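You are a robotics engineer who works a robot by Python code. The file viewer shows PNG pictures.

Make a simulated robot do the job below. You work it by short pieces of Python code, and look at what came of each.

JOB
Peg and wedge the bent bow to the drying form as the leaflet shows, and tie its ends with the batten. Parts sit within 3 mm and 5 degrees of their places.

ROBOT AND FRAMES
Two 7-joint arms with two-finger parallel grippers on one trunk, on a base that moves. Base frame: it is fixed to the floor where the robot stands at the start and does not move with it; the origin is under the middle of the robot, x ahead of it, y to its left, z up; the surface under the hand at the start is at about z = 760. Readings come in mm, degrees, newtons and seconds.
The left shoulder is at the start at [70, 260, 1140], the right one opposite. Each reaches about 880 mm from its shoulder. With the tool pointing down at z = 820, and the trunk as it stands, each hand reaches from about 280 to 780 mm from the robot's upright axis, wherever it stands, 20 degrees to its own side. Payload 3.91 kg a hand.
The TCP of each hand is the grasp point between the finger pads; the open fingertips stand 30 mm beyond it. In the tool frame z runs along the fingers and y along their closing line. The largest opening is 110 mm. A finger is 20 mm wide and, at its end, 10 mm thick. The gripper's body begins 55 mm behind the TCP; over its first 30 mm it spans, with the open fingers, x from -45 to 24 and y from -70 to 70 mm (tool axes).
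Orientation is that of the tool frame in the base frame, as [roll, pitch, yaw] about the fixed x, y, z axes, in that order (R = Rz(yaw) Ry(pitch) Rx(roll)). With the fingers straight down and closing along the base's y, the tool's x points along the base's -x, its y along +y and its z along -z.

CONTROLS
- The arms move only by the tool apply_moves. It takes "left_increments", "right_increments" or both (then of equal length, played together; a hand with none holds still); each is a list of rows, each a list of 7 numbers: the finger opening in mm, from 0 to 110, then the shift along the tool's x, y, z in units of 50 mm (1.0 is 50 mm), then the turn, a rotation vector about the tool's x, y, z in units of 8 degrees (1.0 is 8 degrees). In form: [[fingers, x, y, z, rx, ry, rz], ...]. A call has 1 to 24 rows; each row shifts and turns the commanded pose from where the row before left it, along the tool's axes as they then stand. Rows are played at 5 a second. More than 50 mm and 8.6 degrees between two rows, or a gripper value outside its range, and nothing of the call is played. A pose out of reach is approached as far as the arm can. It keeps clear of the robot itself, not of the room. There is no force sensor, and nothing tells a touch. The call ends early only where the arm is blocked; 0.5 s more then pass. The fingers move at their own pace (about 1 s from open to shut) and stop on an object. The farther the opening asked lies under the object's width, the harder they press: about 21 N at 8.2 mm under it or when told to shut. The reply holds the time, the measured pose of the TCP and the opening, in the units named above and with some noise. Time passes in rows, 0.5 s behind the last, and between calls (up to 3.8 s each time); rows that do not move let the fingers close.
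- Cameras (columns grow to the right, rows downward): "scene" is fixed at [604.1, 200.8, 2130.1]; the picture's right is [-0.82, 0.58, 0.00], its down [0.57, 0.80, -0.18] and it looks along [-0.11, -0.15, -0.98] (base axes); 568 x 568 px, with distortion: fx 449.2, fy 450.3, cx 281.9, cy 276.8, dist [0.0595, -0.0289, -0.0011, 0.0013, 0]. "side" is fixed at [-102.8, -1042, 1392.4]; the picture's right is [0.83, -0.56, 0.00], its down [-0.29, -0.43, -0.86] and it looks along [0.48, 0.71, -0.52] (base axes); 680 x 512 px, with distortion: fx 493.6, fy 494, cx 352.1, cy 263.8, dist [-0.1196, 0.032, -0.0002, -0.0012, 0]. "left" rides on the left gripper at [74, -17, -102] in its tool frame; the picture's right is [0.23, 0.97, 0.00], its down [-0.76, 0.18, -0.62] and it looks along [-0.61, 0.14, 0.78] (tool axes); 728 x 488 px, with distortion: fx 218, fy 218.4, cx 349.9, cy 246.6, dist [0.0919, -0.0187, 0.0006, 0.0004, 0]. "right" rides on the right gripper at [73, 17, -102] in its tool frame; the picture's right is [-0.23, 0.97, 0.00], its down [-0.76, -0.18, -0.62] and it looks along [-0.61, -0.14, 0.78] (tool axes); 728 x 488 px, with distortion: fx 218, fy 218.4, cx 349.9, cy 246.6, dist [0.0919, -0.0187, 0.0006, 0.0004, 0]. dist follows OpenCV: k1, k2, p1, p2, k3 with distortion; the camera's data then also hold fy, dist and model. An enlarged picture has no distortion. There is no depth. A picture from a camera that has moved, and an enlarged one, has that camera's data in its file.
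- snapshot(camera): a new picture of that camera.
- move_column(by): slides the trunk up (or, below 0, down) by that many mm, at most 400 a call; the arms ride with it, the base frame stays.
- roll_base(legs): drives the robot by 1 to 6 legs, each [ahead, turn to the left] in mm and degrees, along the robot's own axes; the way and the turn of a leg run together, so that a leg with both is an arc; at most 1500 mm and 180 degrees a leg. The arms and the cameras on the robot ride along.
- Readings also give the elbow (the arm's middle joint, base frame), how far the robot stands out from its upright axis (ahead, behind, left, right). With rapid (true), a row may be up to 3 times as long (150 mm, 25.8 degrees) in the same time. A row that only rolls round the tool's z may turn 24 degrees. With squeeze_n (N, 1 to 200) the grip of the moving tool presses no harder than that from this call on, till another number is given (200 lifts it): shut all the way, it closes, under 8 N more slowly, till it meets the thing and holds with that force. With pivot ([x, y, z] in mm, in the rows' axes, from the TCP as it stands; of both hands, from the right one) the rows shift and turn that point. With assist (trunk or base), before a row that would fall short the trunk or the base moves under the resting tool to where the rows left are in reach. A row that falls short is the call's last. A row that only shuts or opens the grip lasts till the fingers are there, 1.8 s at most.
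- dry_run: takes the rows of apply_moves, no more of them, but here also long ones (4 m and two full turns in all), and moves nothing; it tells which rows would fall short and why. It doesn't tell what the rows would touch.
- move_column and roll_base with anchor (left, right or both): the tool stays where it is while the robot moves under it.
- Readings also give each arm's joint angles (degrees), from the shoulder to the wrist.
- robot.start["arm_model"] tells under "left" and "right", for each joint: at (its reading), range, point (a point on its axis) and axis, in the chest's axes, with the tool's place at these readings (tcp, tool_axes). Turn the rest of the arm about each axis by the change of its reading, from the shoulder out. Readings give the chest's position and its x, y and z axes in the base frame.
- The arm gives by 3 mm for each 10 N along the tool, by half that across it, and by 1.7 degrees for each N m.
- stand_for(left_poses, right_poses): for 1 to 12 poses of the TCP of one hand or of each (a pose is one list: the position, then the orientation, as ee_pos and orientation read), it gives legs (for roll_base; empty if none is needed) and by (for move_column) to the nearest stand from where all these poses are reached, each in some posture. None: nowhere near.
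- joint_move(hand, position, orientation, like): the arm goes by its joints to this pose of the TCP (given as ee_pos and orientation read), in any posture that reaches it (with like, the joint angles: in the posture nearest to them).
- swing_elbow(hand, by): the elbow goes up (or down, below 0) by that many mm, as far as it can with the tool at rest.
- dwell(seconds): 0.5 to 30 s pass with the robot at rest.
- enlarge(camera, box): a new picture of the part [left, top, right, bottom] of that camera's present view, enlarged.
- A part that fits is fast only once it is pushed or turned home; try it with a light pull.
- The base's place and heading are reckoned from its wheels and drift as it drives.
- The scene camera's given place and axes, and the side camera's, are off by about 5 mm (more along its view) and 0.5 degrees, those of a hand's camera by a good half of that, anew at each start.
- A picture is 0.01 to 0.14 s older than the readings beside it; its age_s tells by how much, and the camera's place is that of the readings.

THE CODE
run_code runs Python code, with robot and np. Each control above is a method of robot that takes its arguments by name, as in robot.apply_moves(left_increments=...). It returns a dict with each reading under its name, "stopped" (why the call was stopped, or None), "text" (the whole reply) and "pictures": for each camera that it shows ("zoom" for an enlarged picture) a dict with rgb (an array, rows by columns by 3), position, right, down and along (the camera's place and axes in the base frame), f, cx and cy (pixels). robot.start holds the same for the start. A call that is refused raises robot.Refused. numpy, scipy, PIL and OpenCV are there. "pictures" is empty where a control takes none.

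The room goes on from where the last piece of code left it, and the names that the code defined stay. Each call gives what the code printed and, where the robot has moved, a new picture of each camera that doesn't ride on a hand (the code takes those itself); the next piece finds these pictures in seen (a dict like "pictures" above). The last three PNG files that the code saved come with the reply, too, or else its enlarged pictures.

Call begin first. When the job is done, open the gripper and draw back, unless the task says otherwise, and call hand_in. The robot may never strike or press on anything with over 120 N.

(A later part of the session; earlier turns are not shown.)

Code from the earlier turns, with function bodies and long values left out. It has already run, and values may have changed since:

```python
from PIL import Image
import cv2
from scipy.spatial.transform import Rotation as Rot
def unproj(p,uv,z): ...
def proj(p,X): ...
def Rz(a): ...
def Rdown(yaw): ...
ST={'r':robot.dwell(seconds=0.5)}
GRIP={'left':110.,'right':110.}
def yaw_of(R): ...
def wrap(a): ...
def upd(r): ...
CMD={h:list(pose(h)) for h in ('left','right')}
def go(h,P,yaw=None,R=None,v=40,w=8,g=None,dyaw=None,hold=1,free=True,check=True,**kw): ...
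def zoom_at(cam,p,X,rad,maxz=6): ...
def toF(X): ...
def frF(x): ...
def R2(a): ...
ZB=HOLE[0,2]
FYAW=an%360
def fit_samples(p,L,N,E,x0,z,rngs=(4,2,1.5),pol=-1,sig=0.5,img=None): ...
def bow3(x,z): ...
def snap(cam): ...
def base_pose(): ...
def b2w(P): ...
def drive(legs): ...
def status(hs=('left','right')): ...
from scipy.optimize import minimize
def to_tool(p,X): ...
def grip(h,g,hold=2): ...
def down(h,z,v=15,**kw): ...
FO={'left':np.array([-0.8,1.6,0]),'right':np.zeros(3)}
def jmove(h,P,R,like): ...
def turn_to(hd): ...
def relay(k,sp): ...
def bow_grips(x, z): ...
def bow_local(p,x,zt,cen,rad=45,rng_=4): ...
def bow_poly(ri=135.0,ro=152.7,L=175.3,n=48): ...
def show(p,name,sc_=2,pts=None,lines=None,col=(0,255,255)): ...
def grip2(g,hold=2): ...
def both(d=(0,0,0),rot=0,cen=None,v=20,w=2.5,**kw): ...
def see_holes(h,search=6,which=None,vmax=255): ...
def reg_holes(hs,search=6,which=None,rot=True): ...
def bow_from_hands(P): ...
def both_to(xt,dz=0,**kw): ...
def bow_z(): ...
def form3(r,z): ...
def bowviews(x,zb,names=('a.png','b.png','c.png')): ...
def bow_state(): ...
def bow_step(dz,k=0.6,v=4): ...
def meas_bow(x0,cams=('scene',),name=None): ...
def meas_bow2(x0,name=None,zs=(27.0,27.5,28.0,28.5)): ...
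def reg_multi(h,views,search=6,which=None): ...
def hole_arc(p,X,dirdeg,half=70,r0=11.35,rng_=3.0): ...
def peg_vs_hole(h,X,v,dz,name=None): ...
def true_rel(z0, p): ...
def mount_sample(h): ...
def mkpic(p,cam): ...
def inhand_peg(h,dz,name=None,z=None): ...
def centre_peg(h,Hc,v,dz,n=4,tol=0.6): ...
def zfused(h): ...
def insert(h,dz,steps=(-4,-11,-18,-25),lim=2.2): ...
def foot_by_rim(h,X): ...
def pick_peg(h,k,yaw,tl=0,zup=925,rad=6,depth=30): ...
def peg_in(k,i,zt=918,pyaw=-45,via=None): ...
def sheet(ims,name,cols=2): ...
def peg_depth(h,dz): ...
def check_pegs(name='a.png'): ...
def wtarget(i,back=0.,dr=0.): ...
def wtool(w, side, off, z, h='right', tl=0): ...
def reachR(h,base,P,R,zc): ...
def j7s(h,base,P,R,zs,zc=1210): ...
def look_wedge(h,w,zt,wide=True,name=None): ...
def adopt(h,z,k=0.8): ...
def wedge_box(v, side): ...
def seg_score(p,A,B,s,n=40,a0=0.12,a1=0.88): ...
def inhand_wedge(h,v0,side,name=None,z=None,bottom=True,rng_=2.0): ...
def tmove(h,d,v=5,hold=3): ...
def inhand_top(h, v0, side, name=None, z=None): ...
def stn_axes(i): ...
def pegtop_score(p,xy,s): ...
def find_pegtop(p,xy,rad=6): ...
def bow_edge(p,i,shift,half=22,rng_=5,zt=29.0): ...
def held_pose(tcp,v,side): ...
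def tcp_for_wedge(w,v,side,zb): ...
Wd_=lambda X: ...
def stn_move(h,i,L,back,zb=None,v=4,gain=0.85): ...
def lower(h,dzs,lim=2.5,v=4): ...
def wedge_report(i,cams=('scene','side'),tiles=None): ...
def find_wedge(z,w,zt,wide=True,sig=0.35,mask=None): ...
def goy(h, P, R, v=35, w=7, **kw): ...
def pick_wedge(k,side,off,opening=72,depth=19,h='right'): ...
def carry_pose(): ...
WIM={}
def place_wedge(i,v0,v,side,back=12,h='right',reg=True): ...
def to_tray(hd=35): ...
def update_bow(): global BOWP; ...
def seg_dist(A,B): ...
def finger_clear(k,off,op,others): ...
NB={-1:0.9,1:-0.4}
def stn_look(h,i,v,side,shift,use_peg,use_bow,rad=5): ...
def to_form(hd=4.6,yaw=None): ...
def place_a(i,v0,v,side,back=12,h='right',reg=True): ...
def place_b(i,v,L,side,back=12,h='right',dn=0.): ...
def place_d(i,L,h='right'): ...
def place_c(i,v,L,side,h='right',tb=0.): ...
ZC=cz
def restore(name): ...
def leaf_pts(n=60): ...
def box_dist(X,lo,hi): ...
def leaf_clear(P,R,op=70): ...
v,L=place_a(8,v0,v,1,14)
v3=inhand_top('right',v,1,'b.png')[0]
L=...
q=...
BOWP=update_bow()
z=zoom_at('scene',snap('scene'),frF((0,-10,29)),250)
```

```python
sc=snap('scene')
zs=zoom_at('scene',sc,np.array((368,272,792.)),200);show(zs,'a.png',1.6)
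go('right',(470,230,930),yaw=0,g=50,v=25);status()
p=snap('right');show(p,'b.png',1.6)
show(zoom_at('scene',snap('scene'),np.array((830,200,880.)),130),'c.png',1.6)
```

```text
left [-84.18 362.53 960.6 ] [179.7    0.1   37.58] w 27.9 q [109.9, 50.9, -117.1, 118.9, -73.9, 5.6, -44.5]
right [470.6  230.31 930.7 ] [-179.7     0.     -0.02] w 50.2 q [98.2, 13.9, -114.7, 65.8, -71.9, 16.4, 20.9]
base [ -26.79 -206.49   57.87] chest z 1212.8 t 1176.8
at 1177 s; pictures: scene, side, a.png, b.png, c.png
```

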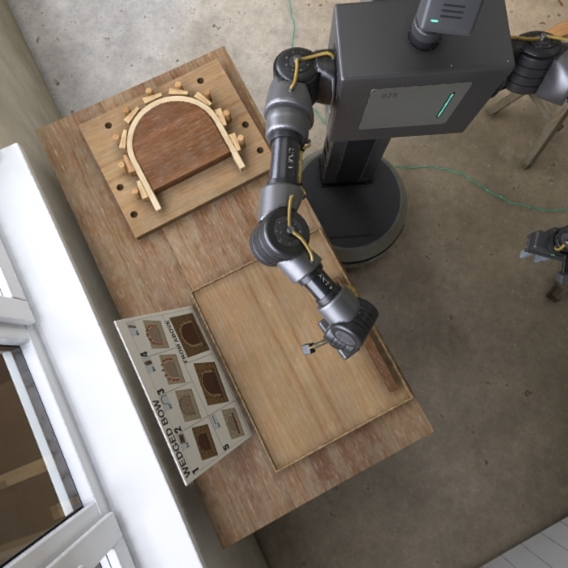

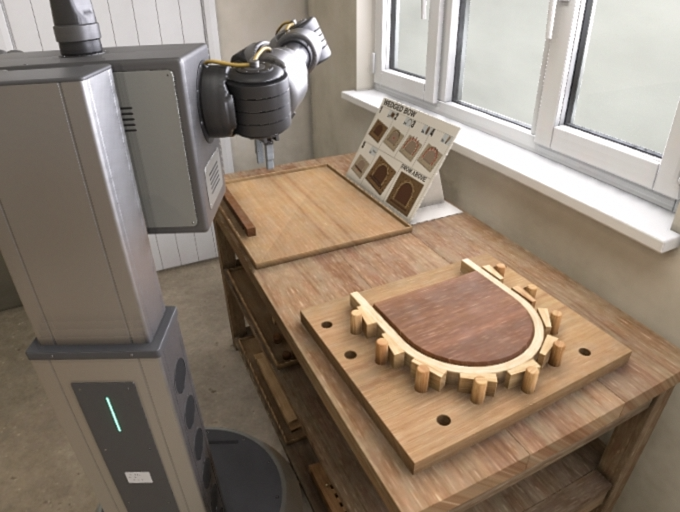

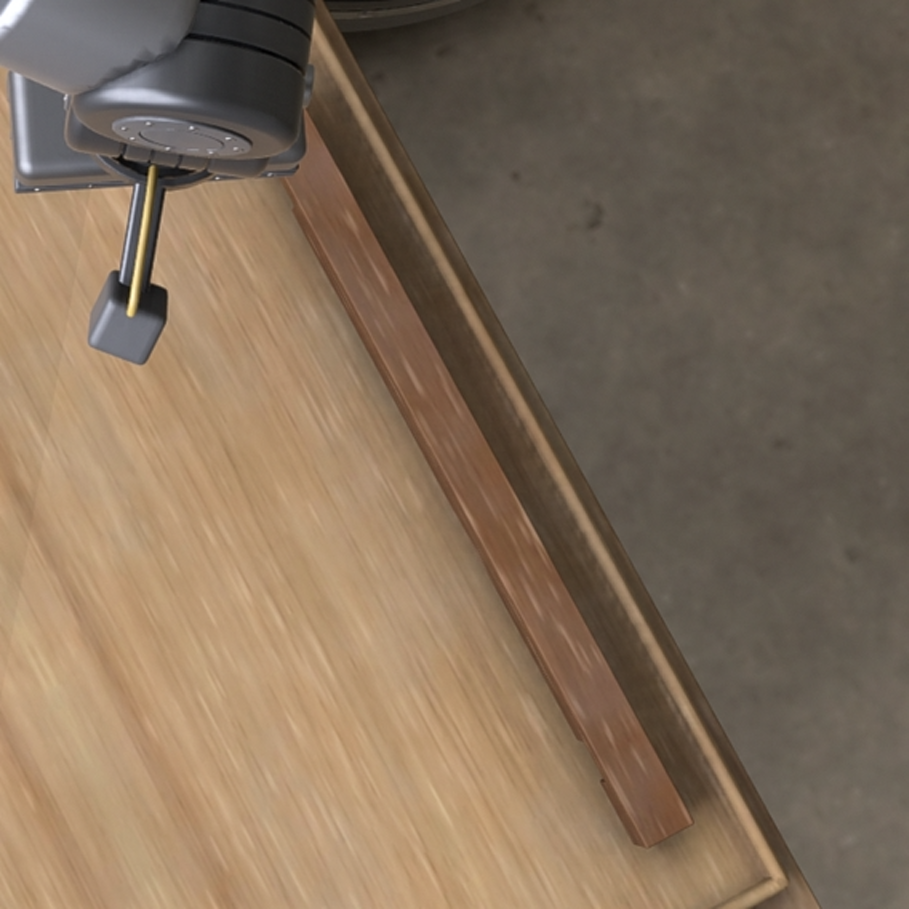

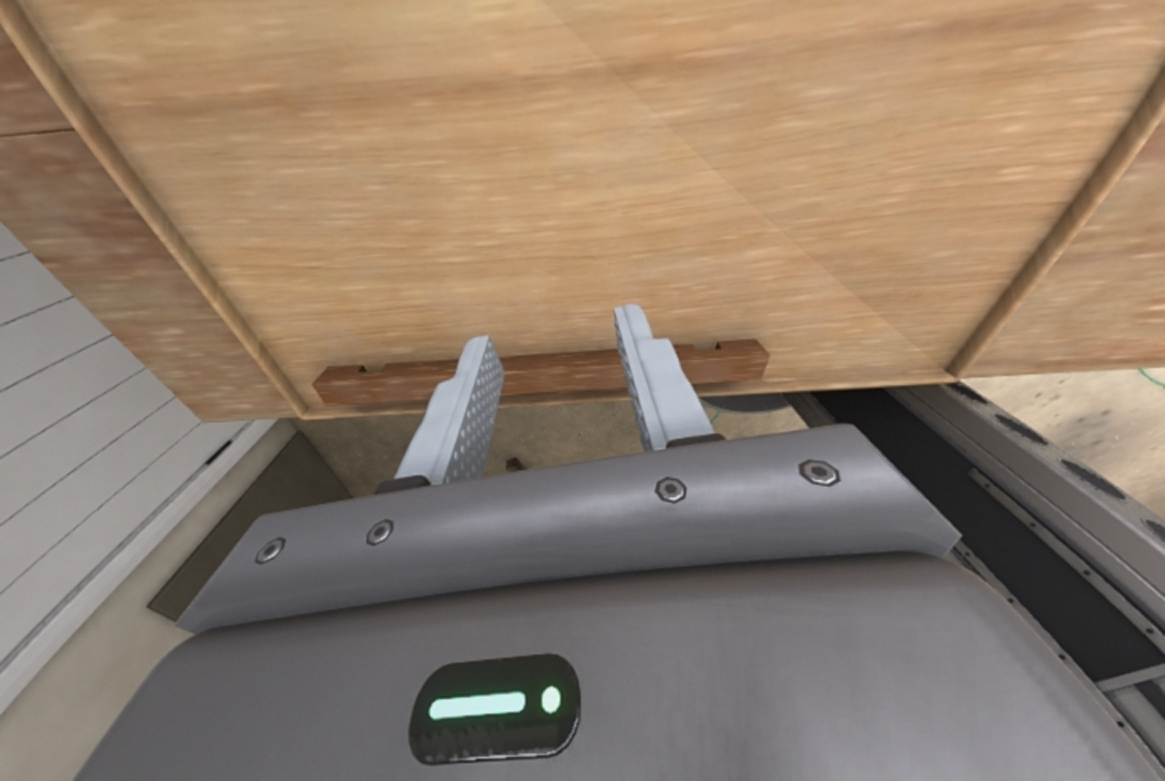

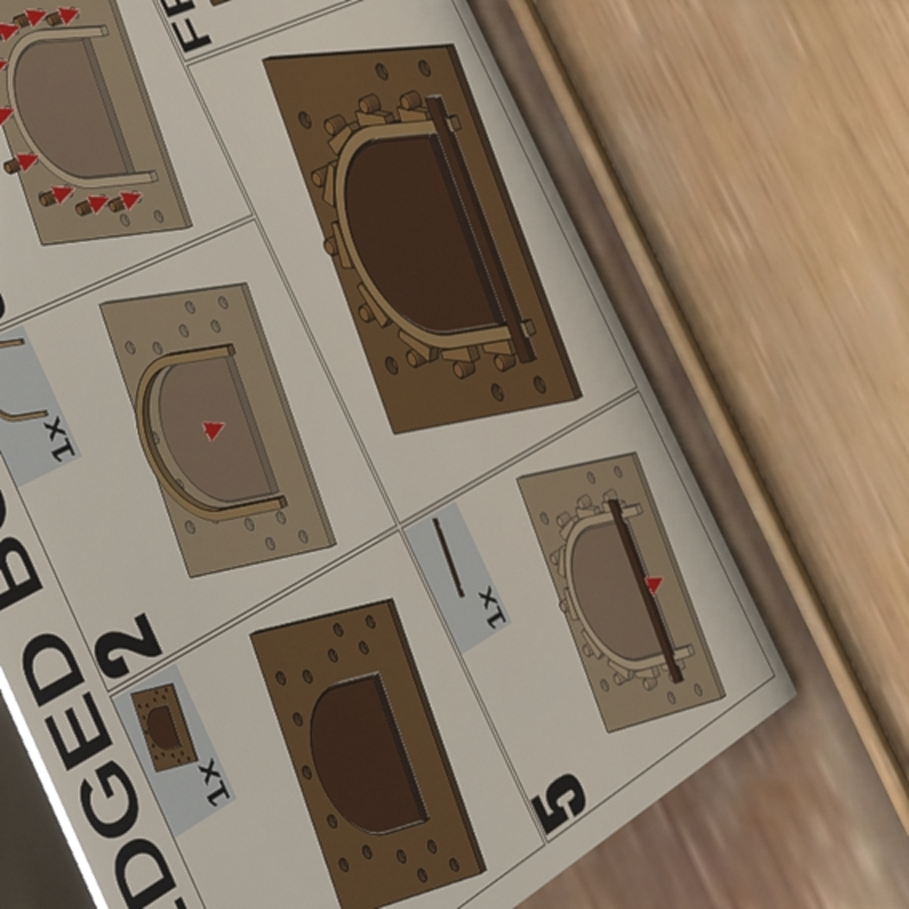

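```python
go('right',(425,258,850),yaw=-8,g=20,v=20,hold=3);upd(robot.dwell(seconds=0.5))
p=snap('right');show(p,'a.png',1.6)
ax=R2(81.7)[:,0]
ZN=[zoom_at('right',p,np.r_[np.array((368,262))+s*155*ax,780.],50) for s in (1,-1)]
show(ZN[0],'b.png',1.3);show(ZN[1],'c.png',1.3);PB1=p
```

```text
at 1179 s; pictures: scene, side, a.png, b.png, c.png
```

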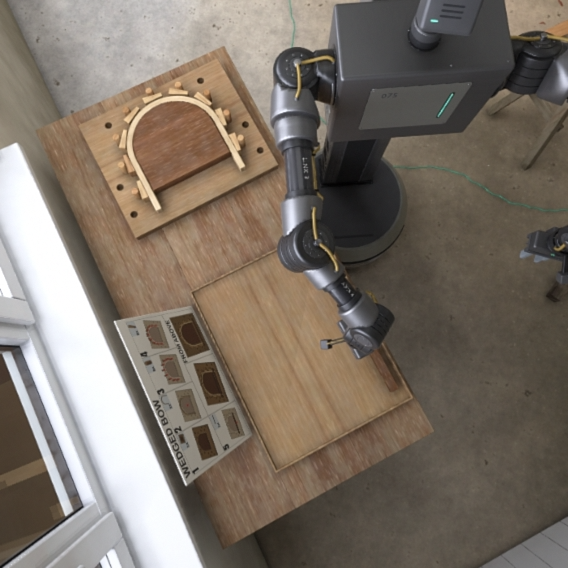

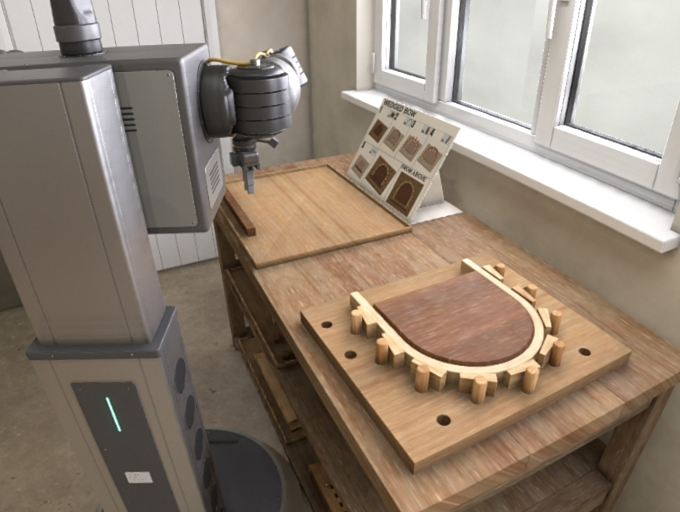

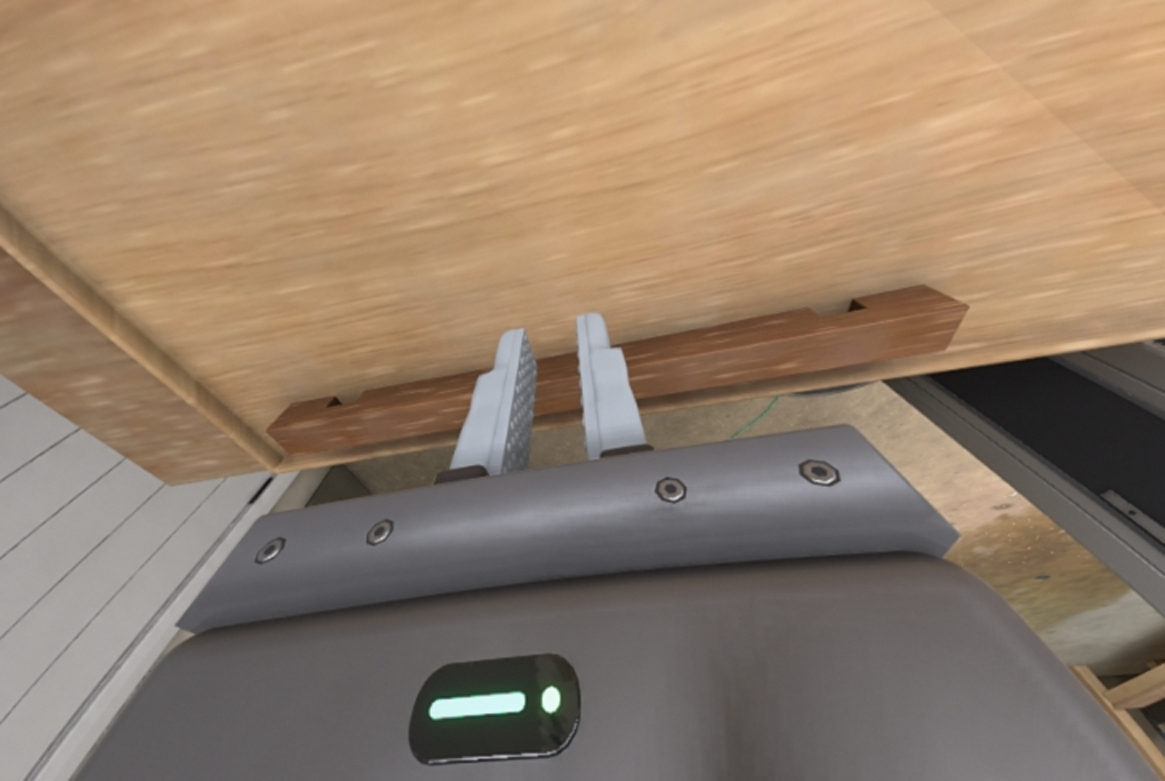

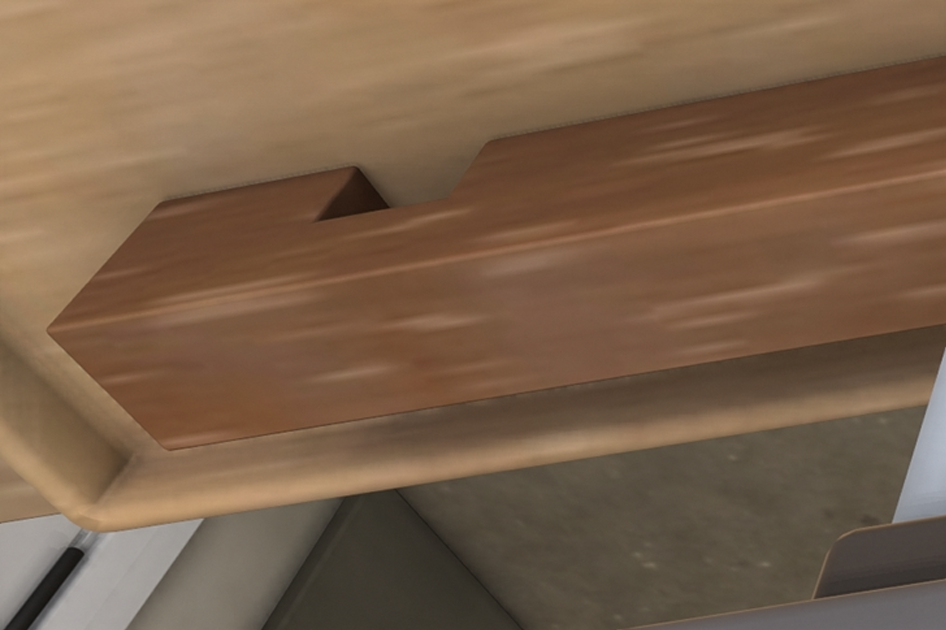

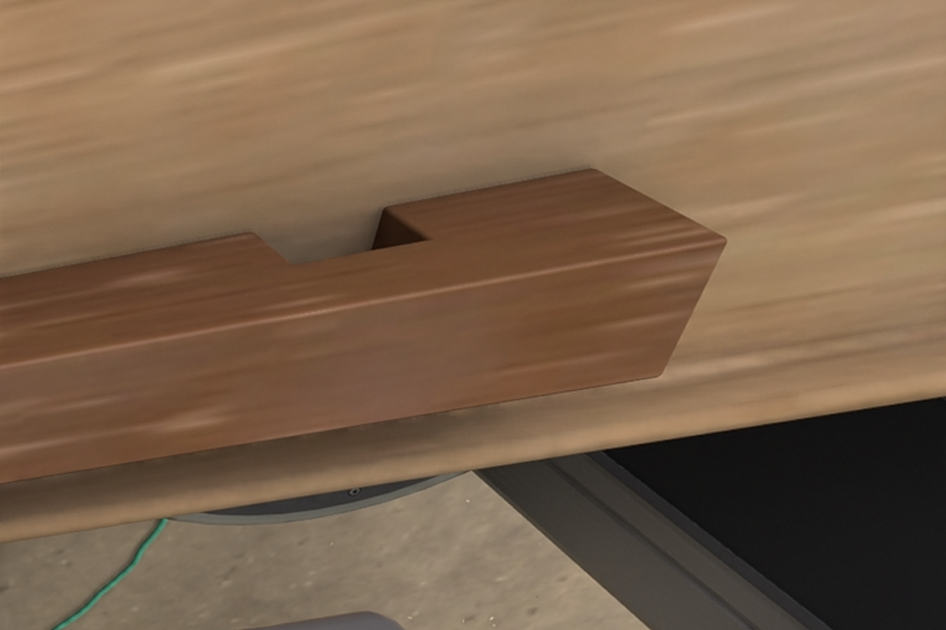

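```python
from scipy.optimize import least_squares
UV=[np.array([(160,201),(46,331),(166,451),(358,165),(314,222),(449,197),(486,141)])/1.3,np.array([(594,167),(728,240),(661,375),(384,206),(431,239),(290,264),(252,232)])/1.3]
def bpts(q,s):
    Lh,W,H,a,b,d=q
    return np.array([(s*Lh,-W/2,0),(s*Lh,-W/2,H),(s*Lh,W/2,H),(s*b,-W/2,0),(s*b,-W/2,d),(s*a,-W/2,d),(s*a,-W/2,0)])
def res(x):
    return np.concatenate([(proj(ZN[k],bpts(x[3:],s)@Rz(x[2]).T+np.r_[x[0],x[1],766.7])-UV[k]).ravel() for k,s in enumerate((1,-1))])
r=least_squares(res,[368,262,82,184,23,25,134,154,12]);print(r.x.round(2),np.abs(r.fun).max(),r.fun.round(1))
BAT=r.x.copy()
# the same batten seen by the scene camera (one end)
print(unproj(zs,np.array([(646,847),(692,821)])/1.6,766.7+BAT[5]), bpts(BAT[3:],1)[1:3]@Rz(BAT[2]).T+np.r_[BAT[:2],766.7])
print(unproj(ZN[0],np.array([(400,418),(900,335)])/1.3,779.))
```

```text
[374.99 272.82  81.42 185.24  23.29  25.65 134.45 154.45  11.73] 1.7729668477839198 [ 1.8  0.6  0.3 -0.4  0.9 -1.2 -1.2  0.5 -1.  -0.5 -1.2 -0.1  0.4  0.3  0.4  0.3  1.1 -0.5  1.1  0.8 -0.6  0.6 -1.3 -0.  -0.1  0.2 -0.8 -0.4]
[[402.64 455.02 792.35]
 [379.5  457.77 792.35]] [[414.14 454.25 792.35]
 [391.12 457.72 792.35]]
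[[375.46 439.49 779.  ]
 [364.1  361.79 779.  ]]
at 1179 s; pictures: none, as the robot has not moved
```

```python
h='right'
BD=dict(L=184.6,W=23.3,H=25.6,a=133.9,b=153.8,d=11.7)
def bat_lines(X,R):
    L,W,H,a,b,d=[BD[k] for k in 'LWHabd']
    prof=np.array([(-L,0),(-b,0),(-b,d),(-a,d),(-a,0),(a,0),(a,d),(b,d),(b,0),(L,0),(L,H),(-L,H),(-L,0)])
    out=[np.c_[prof[:,0],np.full(len(prof),s*W/2),prof[:,1]] for s in (1,-1)]+[np.array([(s*L,-W/2,zz),(s*L,W/2,zz)]) for s in (1,-1) for zz in (0,H)]
    return [o@R.T+X for o in out]
adopt(h,PB1)
Rb=Rdown(BAT[2]);Pb=np.r_[BAT[:2]-(Rb@FO[h])[:2],766.7+25.6+40]
go(h,np.r_[Pb[:2],850],R=Rb,g=38,v=15,w=6);go(h,Pb,R=Rb,v=8,hold=3,free=False);upd(robot.dwell(seconds=0.5))
def bat_lat(h,c,yaw,zt,name=None):
    # sideways place and heading of the batten's top face, from its long edges under the hand camera
    p=snap(h);P,R=p['tcp'];z=zoom_at(h,p,np.r_[(P+R@np.array([25,0,0]))[:2],zt],70)
    s_=np.linspace(12,70,30);L=np.array([(s,k*BD['W']/2) for k in (1,-1) for s in s_]);N=np.array([(0,k) for k in (1,-1) for s in s_],float);E=np.array([k for k in (1,-1) for s in s_])
    x,q=fit_samples(z,L,N,E,np.r_[c,yaw],zt,(4,2,1.5),pol=0,sig=0.4)
    show(z,name,1.2,lines=[np.c_[np.array([(-60,k*BD['W']/2),(90,k*BD['W']/2)])@R2(x[2]).T+x[:2],[zt,zt]] for k in (1,-1)])
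    return x,q,z
x,q,z=bat_lat(h,BAT[:2],BAT[2],792.3,'a.png');print(x,q,to_tool(z,np.r_[x[:2],792.3]),yaw_of(z['tcp'][1]));show(snap(h),'b.png',1.3)
```

```text
[375.67 272.72  80.69] {'grow': 0.06, 'inl': 0.98, 'per': {-1: 0.28, 1: 0.06}} [ 1.56  0.76 39.62] 81.36586717940341
at 1185 s; pictures: scene, side, a.png, b.png
```

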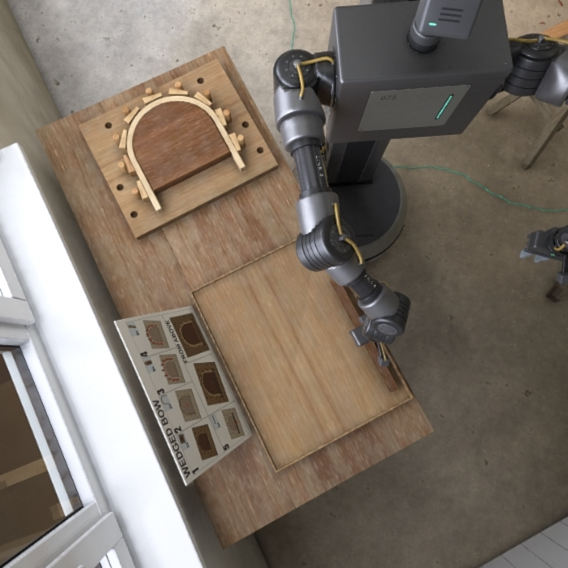

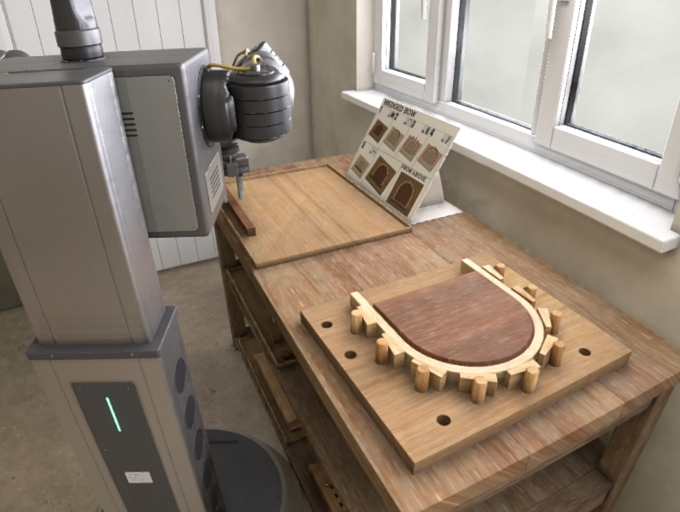

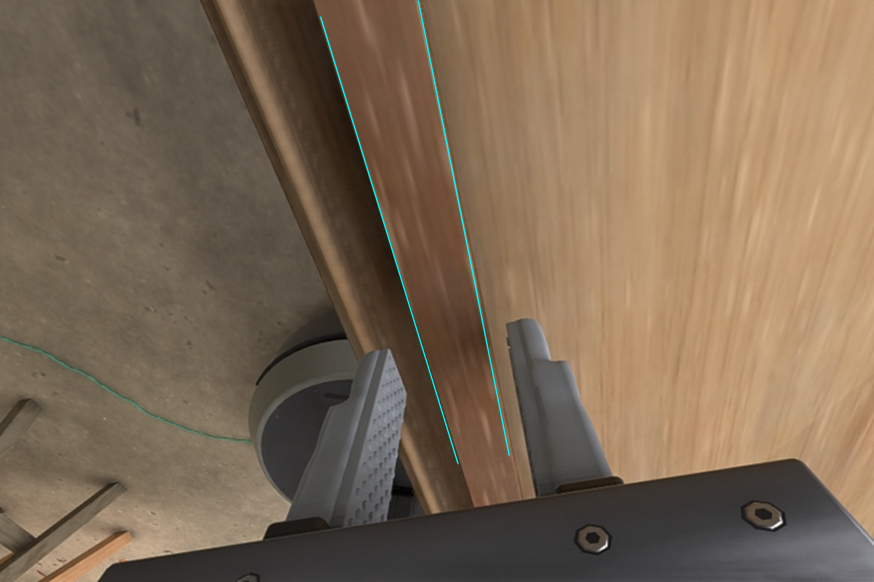

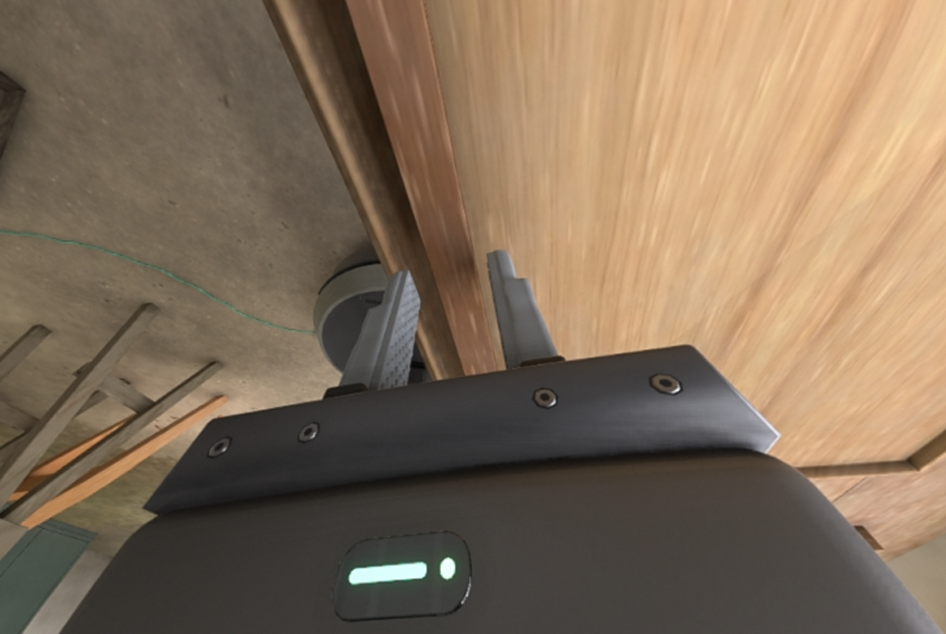

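```python
GRIP[h]=35.;tmove(h,(1.0,0.3,0))
lower(h,(-18,-13),lim=3,v=6)
x,q,z=bat_lat(h,x[:2],x[2],792.3,'a.png');cb=to_tool(z,np.r_[x[:2],792.3]);print(x,q,cb)
wd=grip(h,11);upd(robot.dwell(seconds=1.0));print('grip',wd,ST['r'][h+'_gripper_width'])
if 19.5<wd<24.5:
    down(h,CMD[h][0][2]+8,v=2.5,free=False);down(h,870,v=12);upd(robot.dwell(seconds=0.7))
    P,R=zfused(h),CMD[h][1];X=P+R@np.array([0,0.3,cb[2]+25.6]);Rb_=Rz(yaw_of(R))
    show(zoom_at('side',snap('side'),X,210),'b.png',1.5,lines=bat_lines(X+[-11.5,0.5,0],Rb_));show(snap(h),'c.png',1.3)
status()
```

```text
lag [-0.88 -0.73  1.27]
   lag [ 0.02 -1.29  0.62]
[375.92 272.68  81.15] {'grow': 0.36, 'inl': 0.9, 'per': {-1: 0.4, 1: 0.35}} [0.32 0.75 9.61]
grip 23.5 23.5
left [-85.28 362.83 960.2 ] [179.7    0.1   37.58] w 27.9 q [111.5, 50.8, -117.9, 119.1, -73.8, 6.6, -44.3]
right [374.94 273.97 871.6 ] [-179.9     0.3    81.38] w 23.5 q [94.9, -0.3, -122.6, 60.7, -63.2, 20.0, -49.3]
base [ -28.39 -206.59   57.87] chest z 1205.7 t 1194.1
at 1194 s; pictures: scene, side, a.png, b.png, c.png
```

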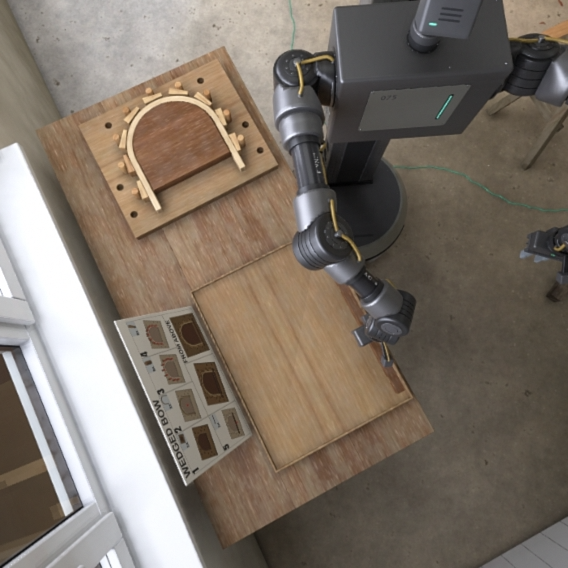

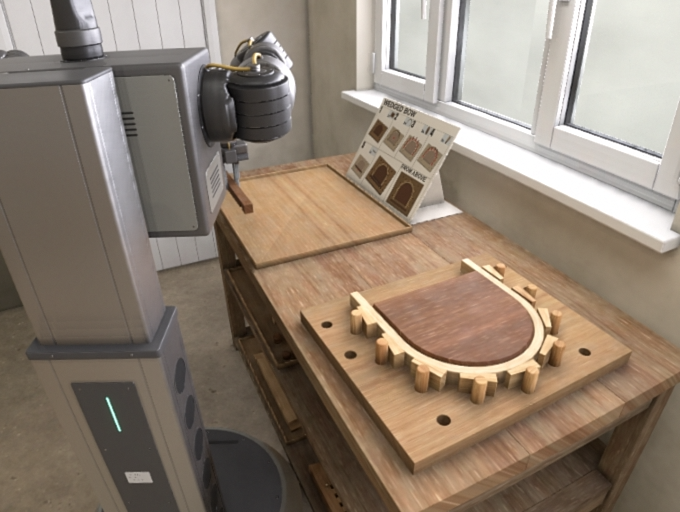

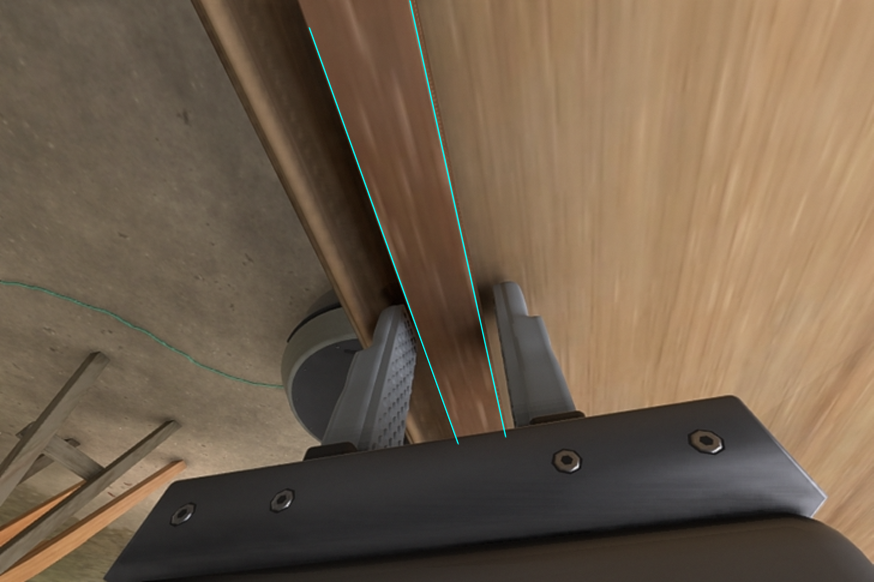

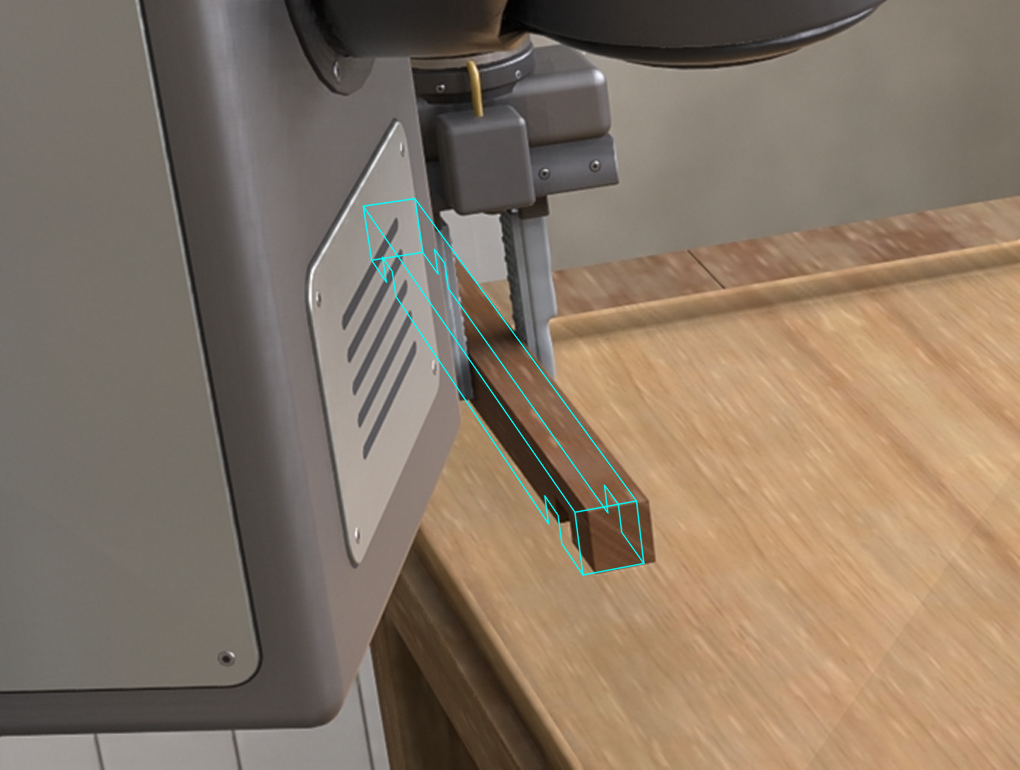

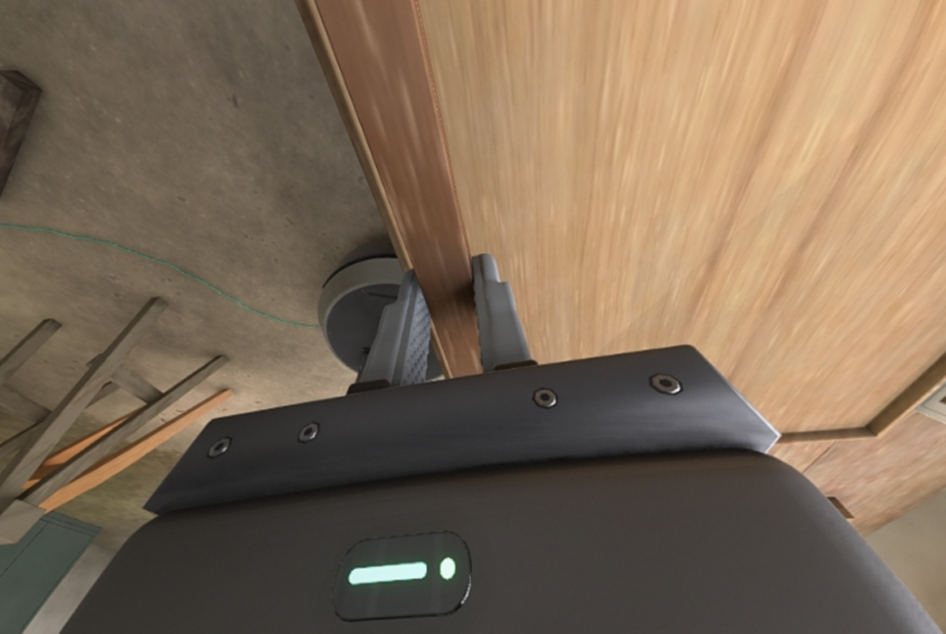

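```python
down(h,915,v=15)
go(h,b2w((490,-210,915)),yaw=base_pose()[2]-11,v=20,w=3)
drive([(0,-26)]);turn_to(5.0);status()
BT=frF((-1.2,-154.6,0));print(BT,FYAW)
go(h,np.r_[BT[:2],ZB+30+45+35],yaw=wrap(FYAW-180-0.3),v=15,w=3,hold=3);upd(robot.dwell(seconds=0.7));status()
P,R=zfused(h),CMD[h][1];X=P+R@np.array([0,0.3,35.2]);Rb_=Rz(yaw_of(R))
show(zoom_at('side',snap('side'),X,210),'a.png',1.7,lines=bat_lines(X,Rb_));show(zoom_at('scene',snap('scene'),X,210),'b.png',1.7,lines=bat_lines(X,Rb_));show(snap(h),'c.png',1.3)
```

```text
base [ -27.79 -205.19   32.09] [-22.8, -212.6, 31.9]
base [ -26.49 -206.79    5.16] [-24.7, -210.4, 5.2]
left [390.57 183.19 959.9 ] [179.7    0.1  -15.02] w 27.9 q [111.7, 50.8, -117.7, 119.2, -74.2, 7.0, -44.2]
right [ 476.44 -368.59  913.9 ] [179.8   -0.3   -5.92] w 23.5 q [102.0, 28.3, -114.2, 110.6, -69.3, 3.3, 1.7]
base [ -26.49 -206.79    5.16] chest z 1202.7 t 1204.3
[ 514.1  -388.13  791.42] 173.79989622205713
left [390.67 182.99 960.  ] [179.7    0.1  -15.02] w 27.9 q [111.7, 50.8, -117.7, 119.2, -74.2, 7.0, -44.2]
right [ 513.96 -387.13  901.8 ] [179.7    0.    -6.12] w 23.5 q [100.6, 28.9, -115.6, 101.5, -68.4, 5.0, -7.2]
base [ -26.49 -206.99    5.16] chest z 1202.7 t 1206.4
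at 1206 s; pictures: scene, side, a.png, b.png, c.png
```

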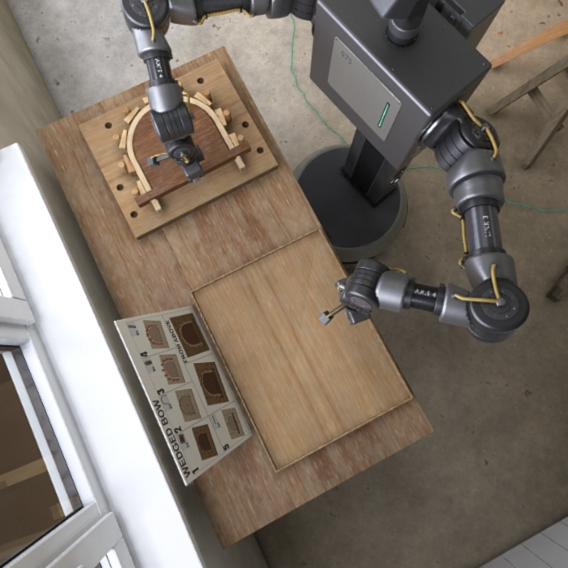

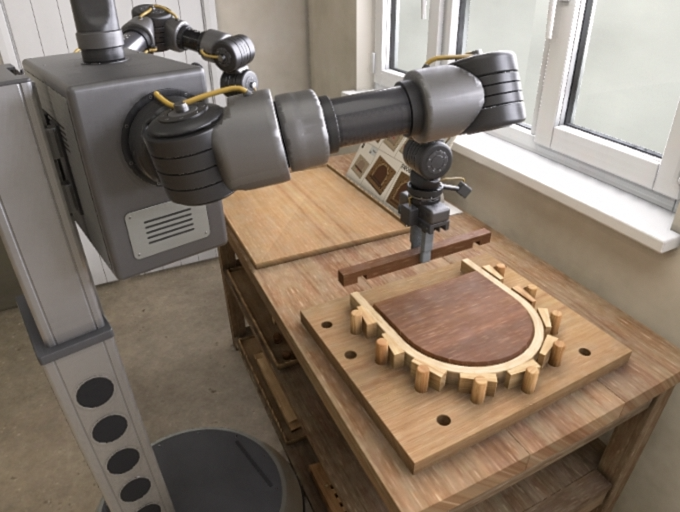

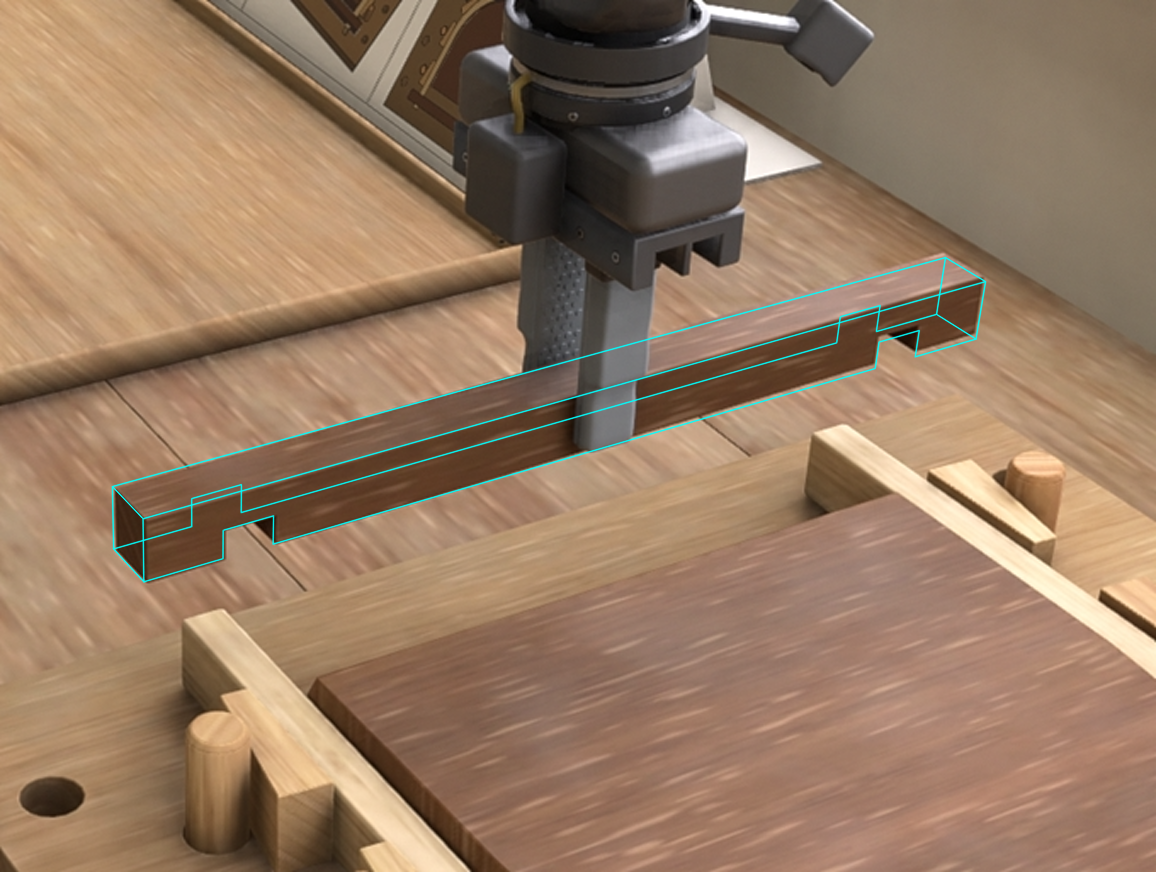

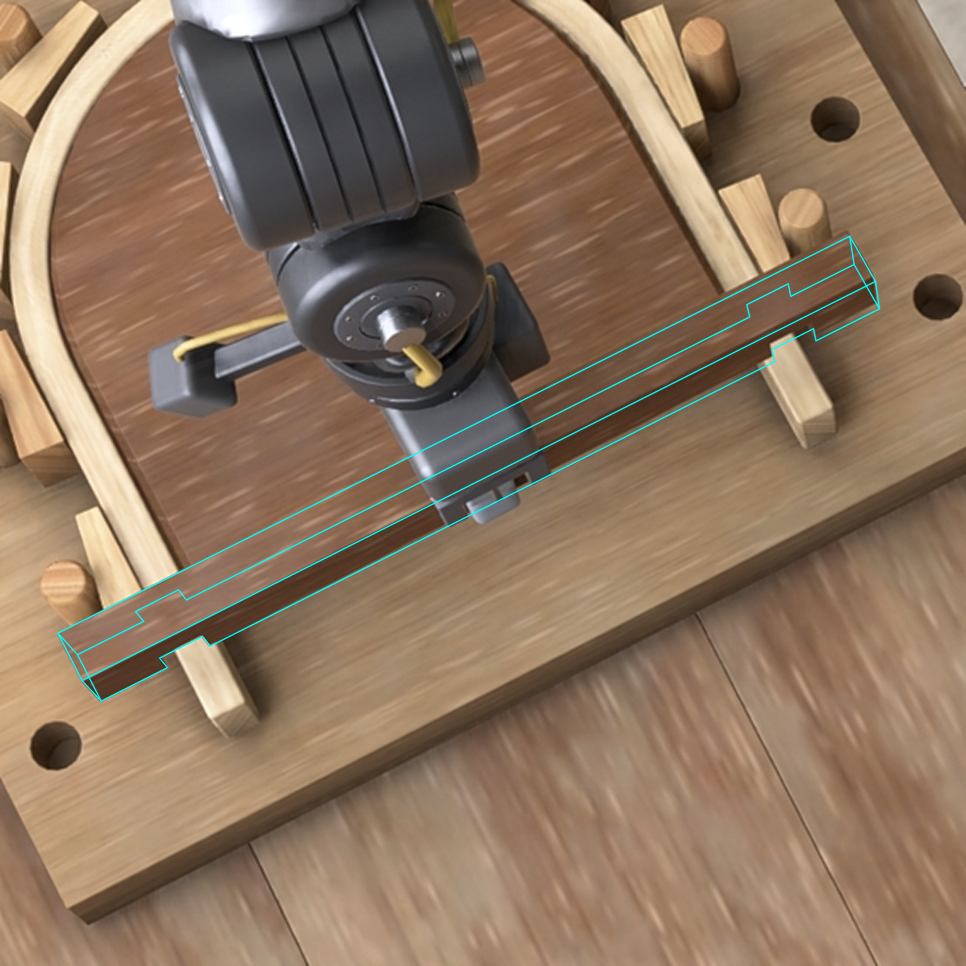

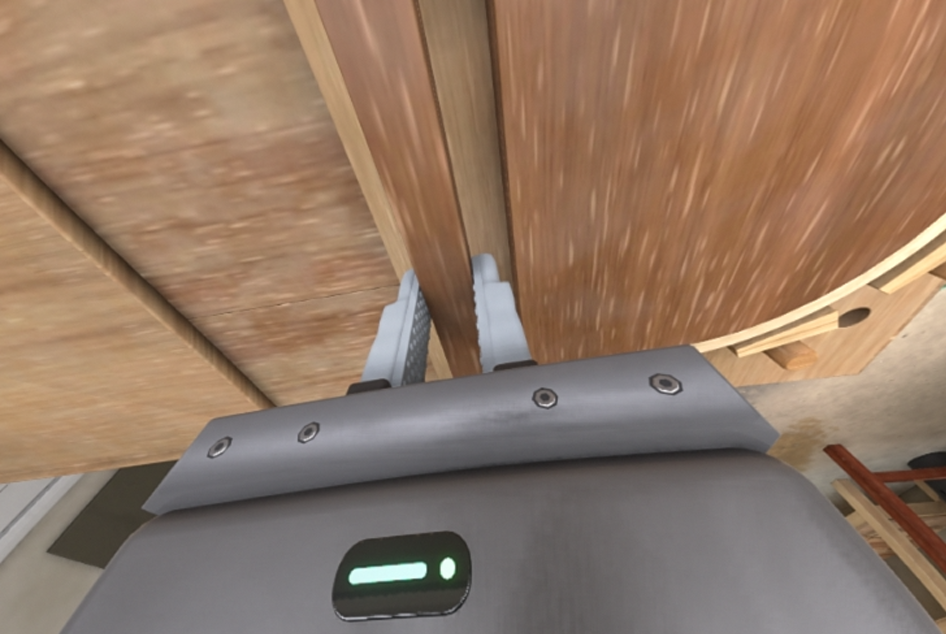

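```python
def bat_edges(cam,s):
    # visible edges near one end (s=+1 far end, batten x along the hand's x; +y of the batten is toward the tray)
    L,W,H,a,b,d=[BD[k] for k in 'LWHabd'];f=-W/2 if cam=='side' else W/2
    E=[((s*100,-f,H),(s*L,-f,H)),((s*100,f,0),(s*a,f,0)),((s*b,f,0),(s*L,f,0)),((s*a,f,0),(s*a,f,d)),((s*b,f,0),(s*b,f,d)),((s*a,f,d),(s*b,f,d)),((s*L,-W/2,H),(s*L,W/2,H)),((s*L,f,0),(s*L,f,H))]
    if cam=='side' and s<0: E+=[((s*L,-f,0),(s*L,-f,H)),((s*L,-W/2,0),(s*L,W/2,0))]
    return np.array(E,float)
def bat_pics(X,R,rad=55):
    o={}
    for c in ('side','scene'):
        p=snap(c)
        for s in (1,-1): o[c,s]=zoom_at(c,p,X+R@np.array([s*145,0,0]),rad)
    return o
def bat_R(x): return Rz(x[3])@Rot.from_euler('y',x[4],degrees=True).as_matrix()
def bat_fit(pics,x0,free=(0,1,2,3,4),sigs=(4,2,1.2)):
    x0=np.array(x0,float);free=list(free);ED={k:bat_edges(*k) for k in pics}
    def f(u,sg):
        x=x0.copy();x[free]=u;R=bat_R(x)
        return -np.mean([np.mean([seg_score(p,x[:3]+R@a,x[:3]+R@b,sg,16,0.15,0.85) for a,b in ED[k]]) for k,p in pics.items()])
    u=x0[free];st=np.array([.8,.8,.8,.25,.25])[free]
    for sg in sigs:
        r=minimize(f,u,args=(sg,),method='Nelder-Mead',options=dict(xatol=0.01,fatol=1e-4,maxfev=400,initial_simplex=np.r_[[u],u+np.diag(st)]));u=r.x
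    x=x0.copy();x[free]=u;return x,-r.fun
def leg_edges(cam,s):
    sg=-s  # the far end lies at -u
    if cam=='scene': E=[((sg*135,-158,30),(sg*135,-174,30)),((sg*152.7,-158,30),(sg*152.7,-174,30))]
    else: E=[((sg*135,-100,30),(sg*135,-140,30)),((sg*152.7,-126,30),(sg*152.7,-140,30))]
    return np.array(E,float)
def bat_show(pics,x,name):
    ims=[]
    for (c,s),p in pics.items():
        k=1.25 if c=='side' else 1.45
        im=show(p,None,k,lines=[e@bat_R(x).T+x[:3] for e in bat_edges(c,s)]+[bow3(BOWP,ZB+29.7)]);u=proj(p,[x[:3]+bat_R(x)@np.array([s*150,0,3])])[0]*k
        ims.append(cv2.getRectSubPix(im,(700,520),(float(u[0]),float(u[1]))))
    sheet(ims,name,2)
def bat_rep(x):
    c=toF(x[:3]);print('batten u %.1f v %.1f bottom %.1f yaw %.2f pitch %.2f'%(c[0],c[1],c[2],wrap(x[3]+180-FYAW),x[4]))
down(h,ZB+30+6+35.2,v=8,free=False,hold=3);upd(robot.dwell(seconds=0.7))
P,R=zfused(h),CMD[h][1];X=P+R@np.array([0,0.3,35.2]);xb=np.r_[X,yaw_of(R),0];bat_rep(xb)
pics=bat_pics(X,Rz(xb[3]));xb,s_=bat_fit(pics,xb);bat_rep(xb);print(s_);bat_show(pics,xb,'a.png')
print('legs mid at v=-154:',toF(np.r_[BOWP[:2]+R2(BOWP[2])@np.array([0,-154.]),ZB]))
```

```text
batten u -1.9 v -153.0 bottom 37.7 yaw -0.21 pitch 0.00
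batten u -2.0 v -152.7 bottom 38.2 yaw 0.35 pitch -0.16
0.7416180323715129
legs mid at v=-154: [  -1.54 -155.12    0.  ]
at 1210 s; pictures: scene, side, a.png
```

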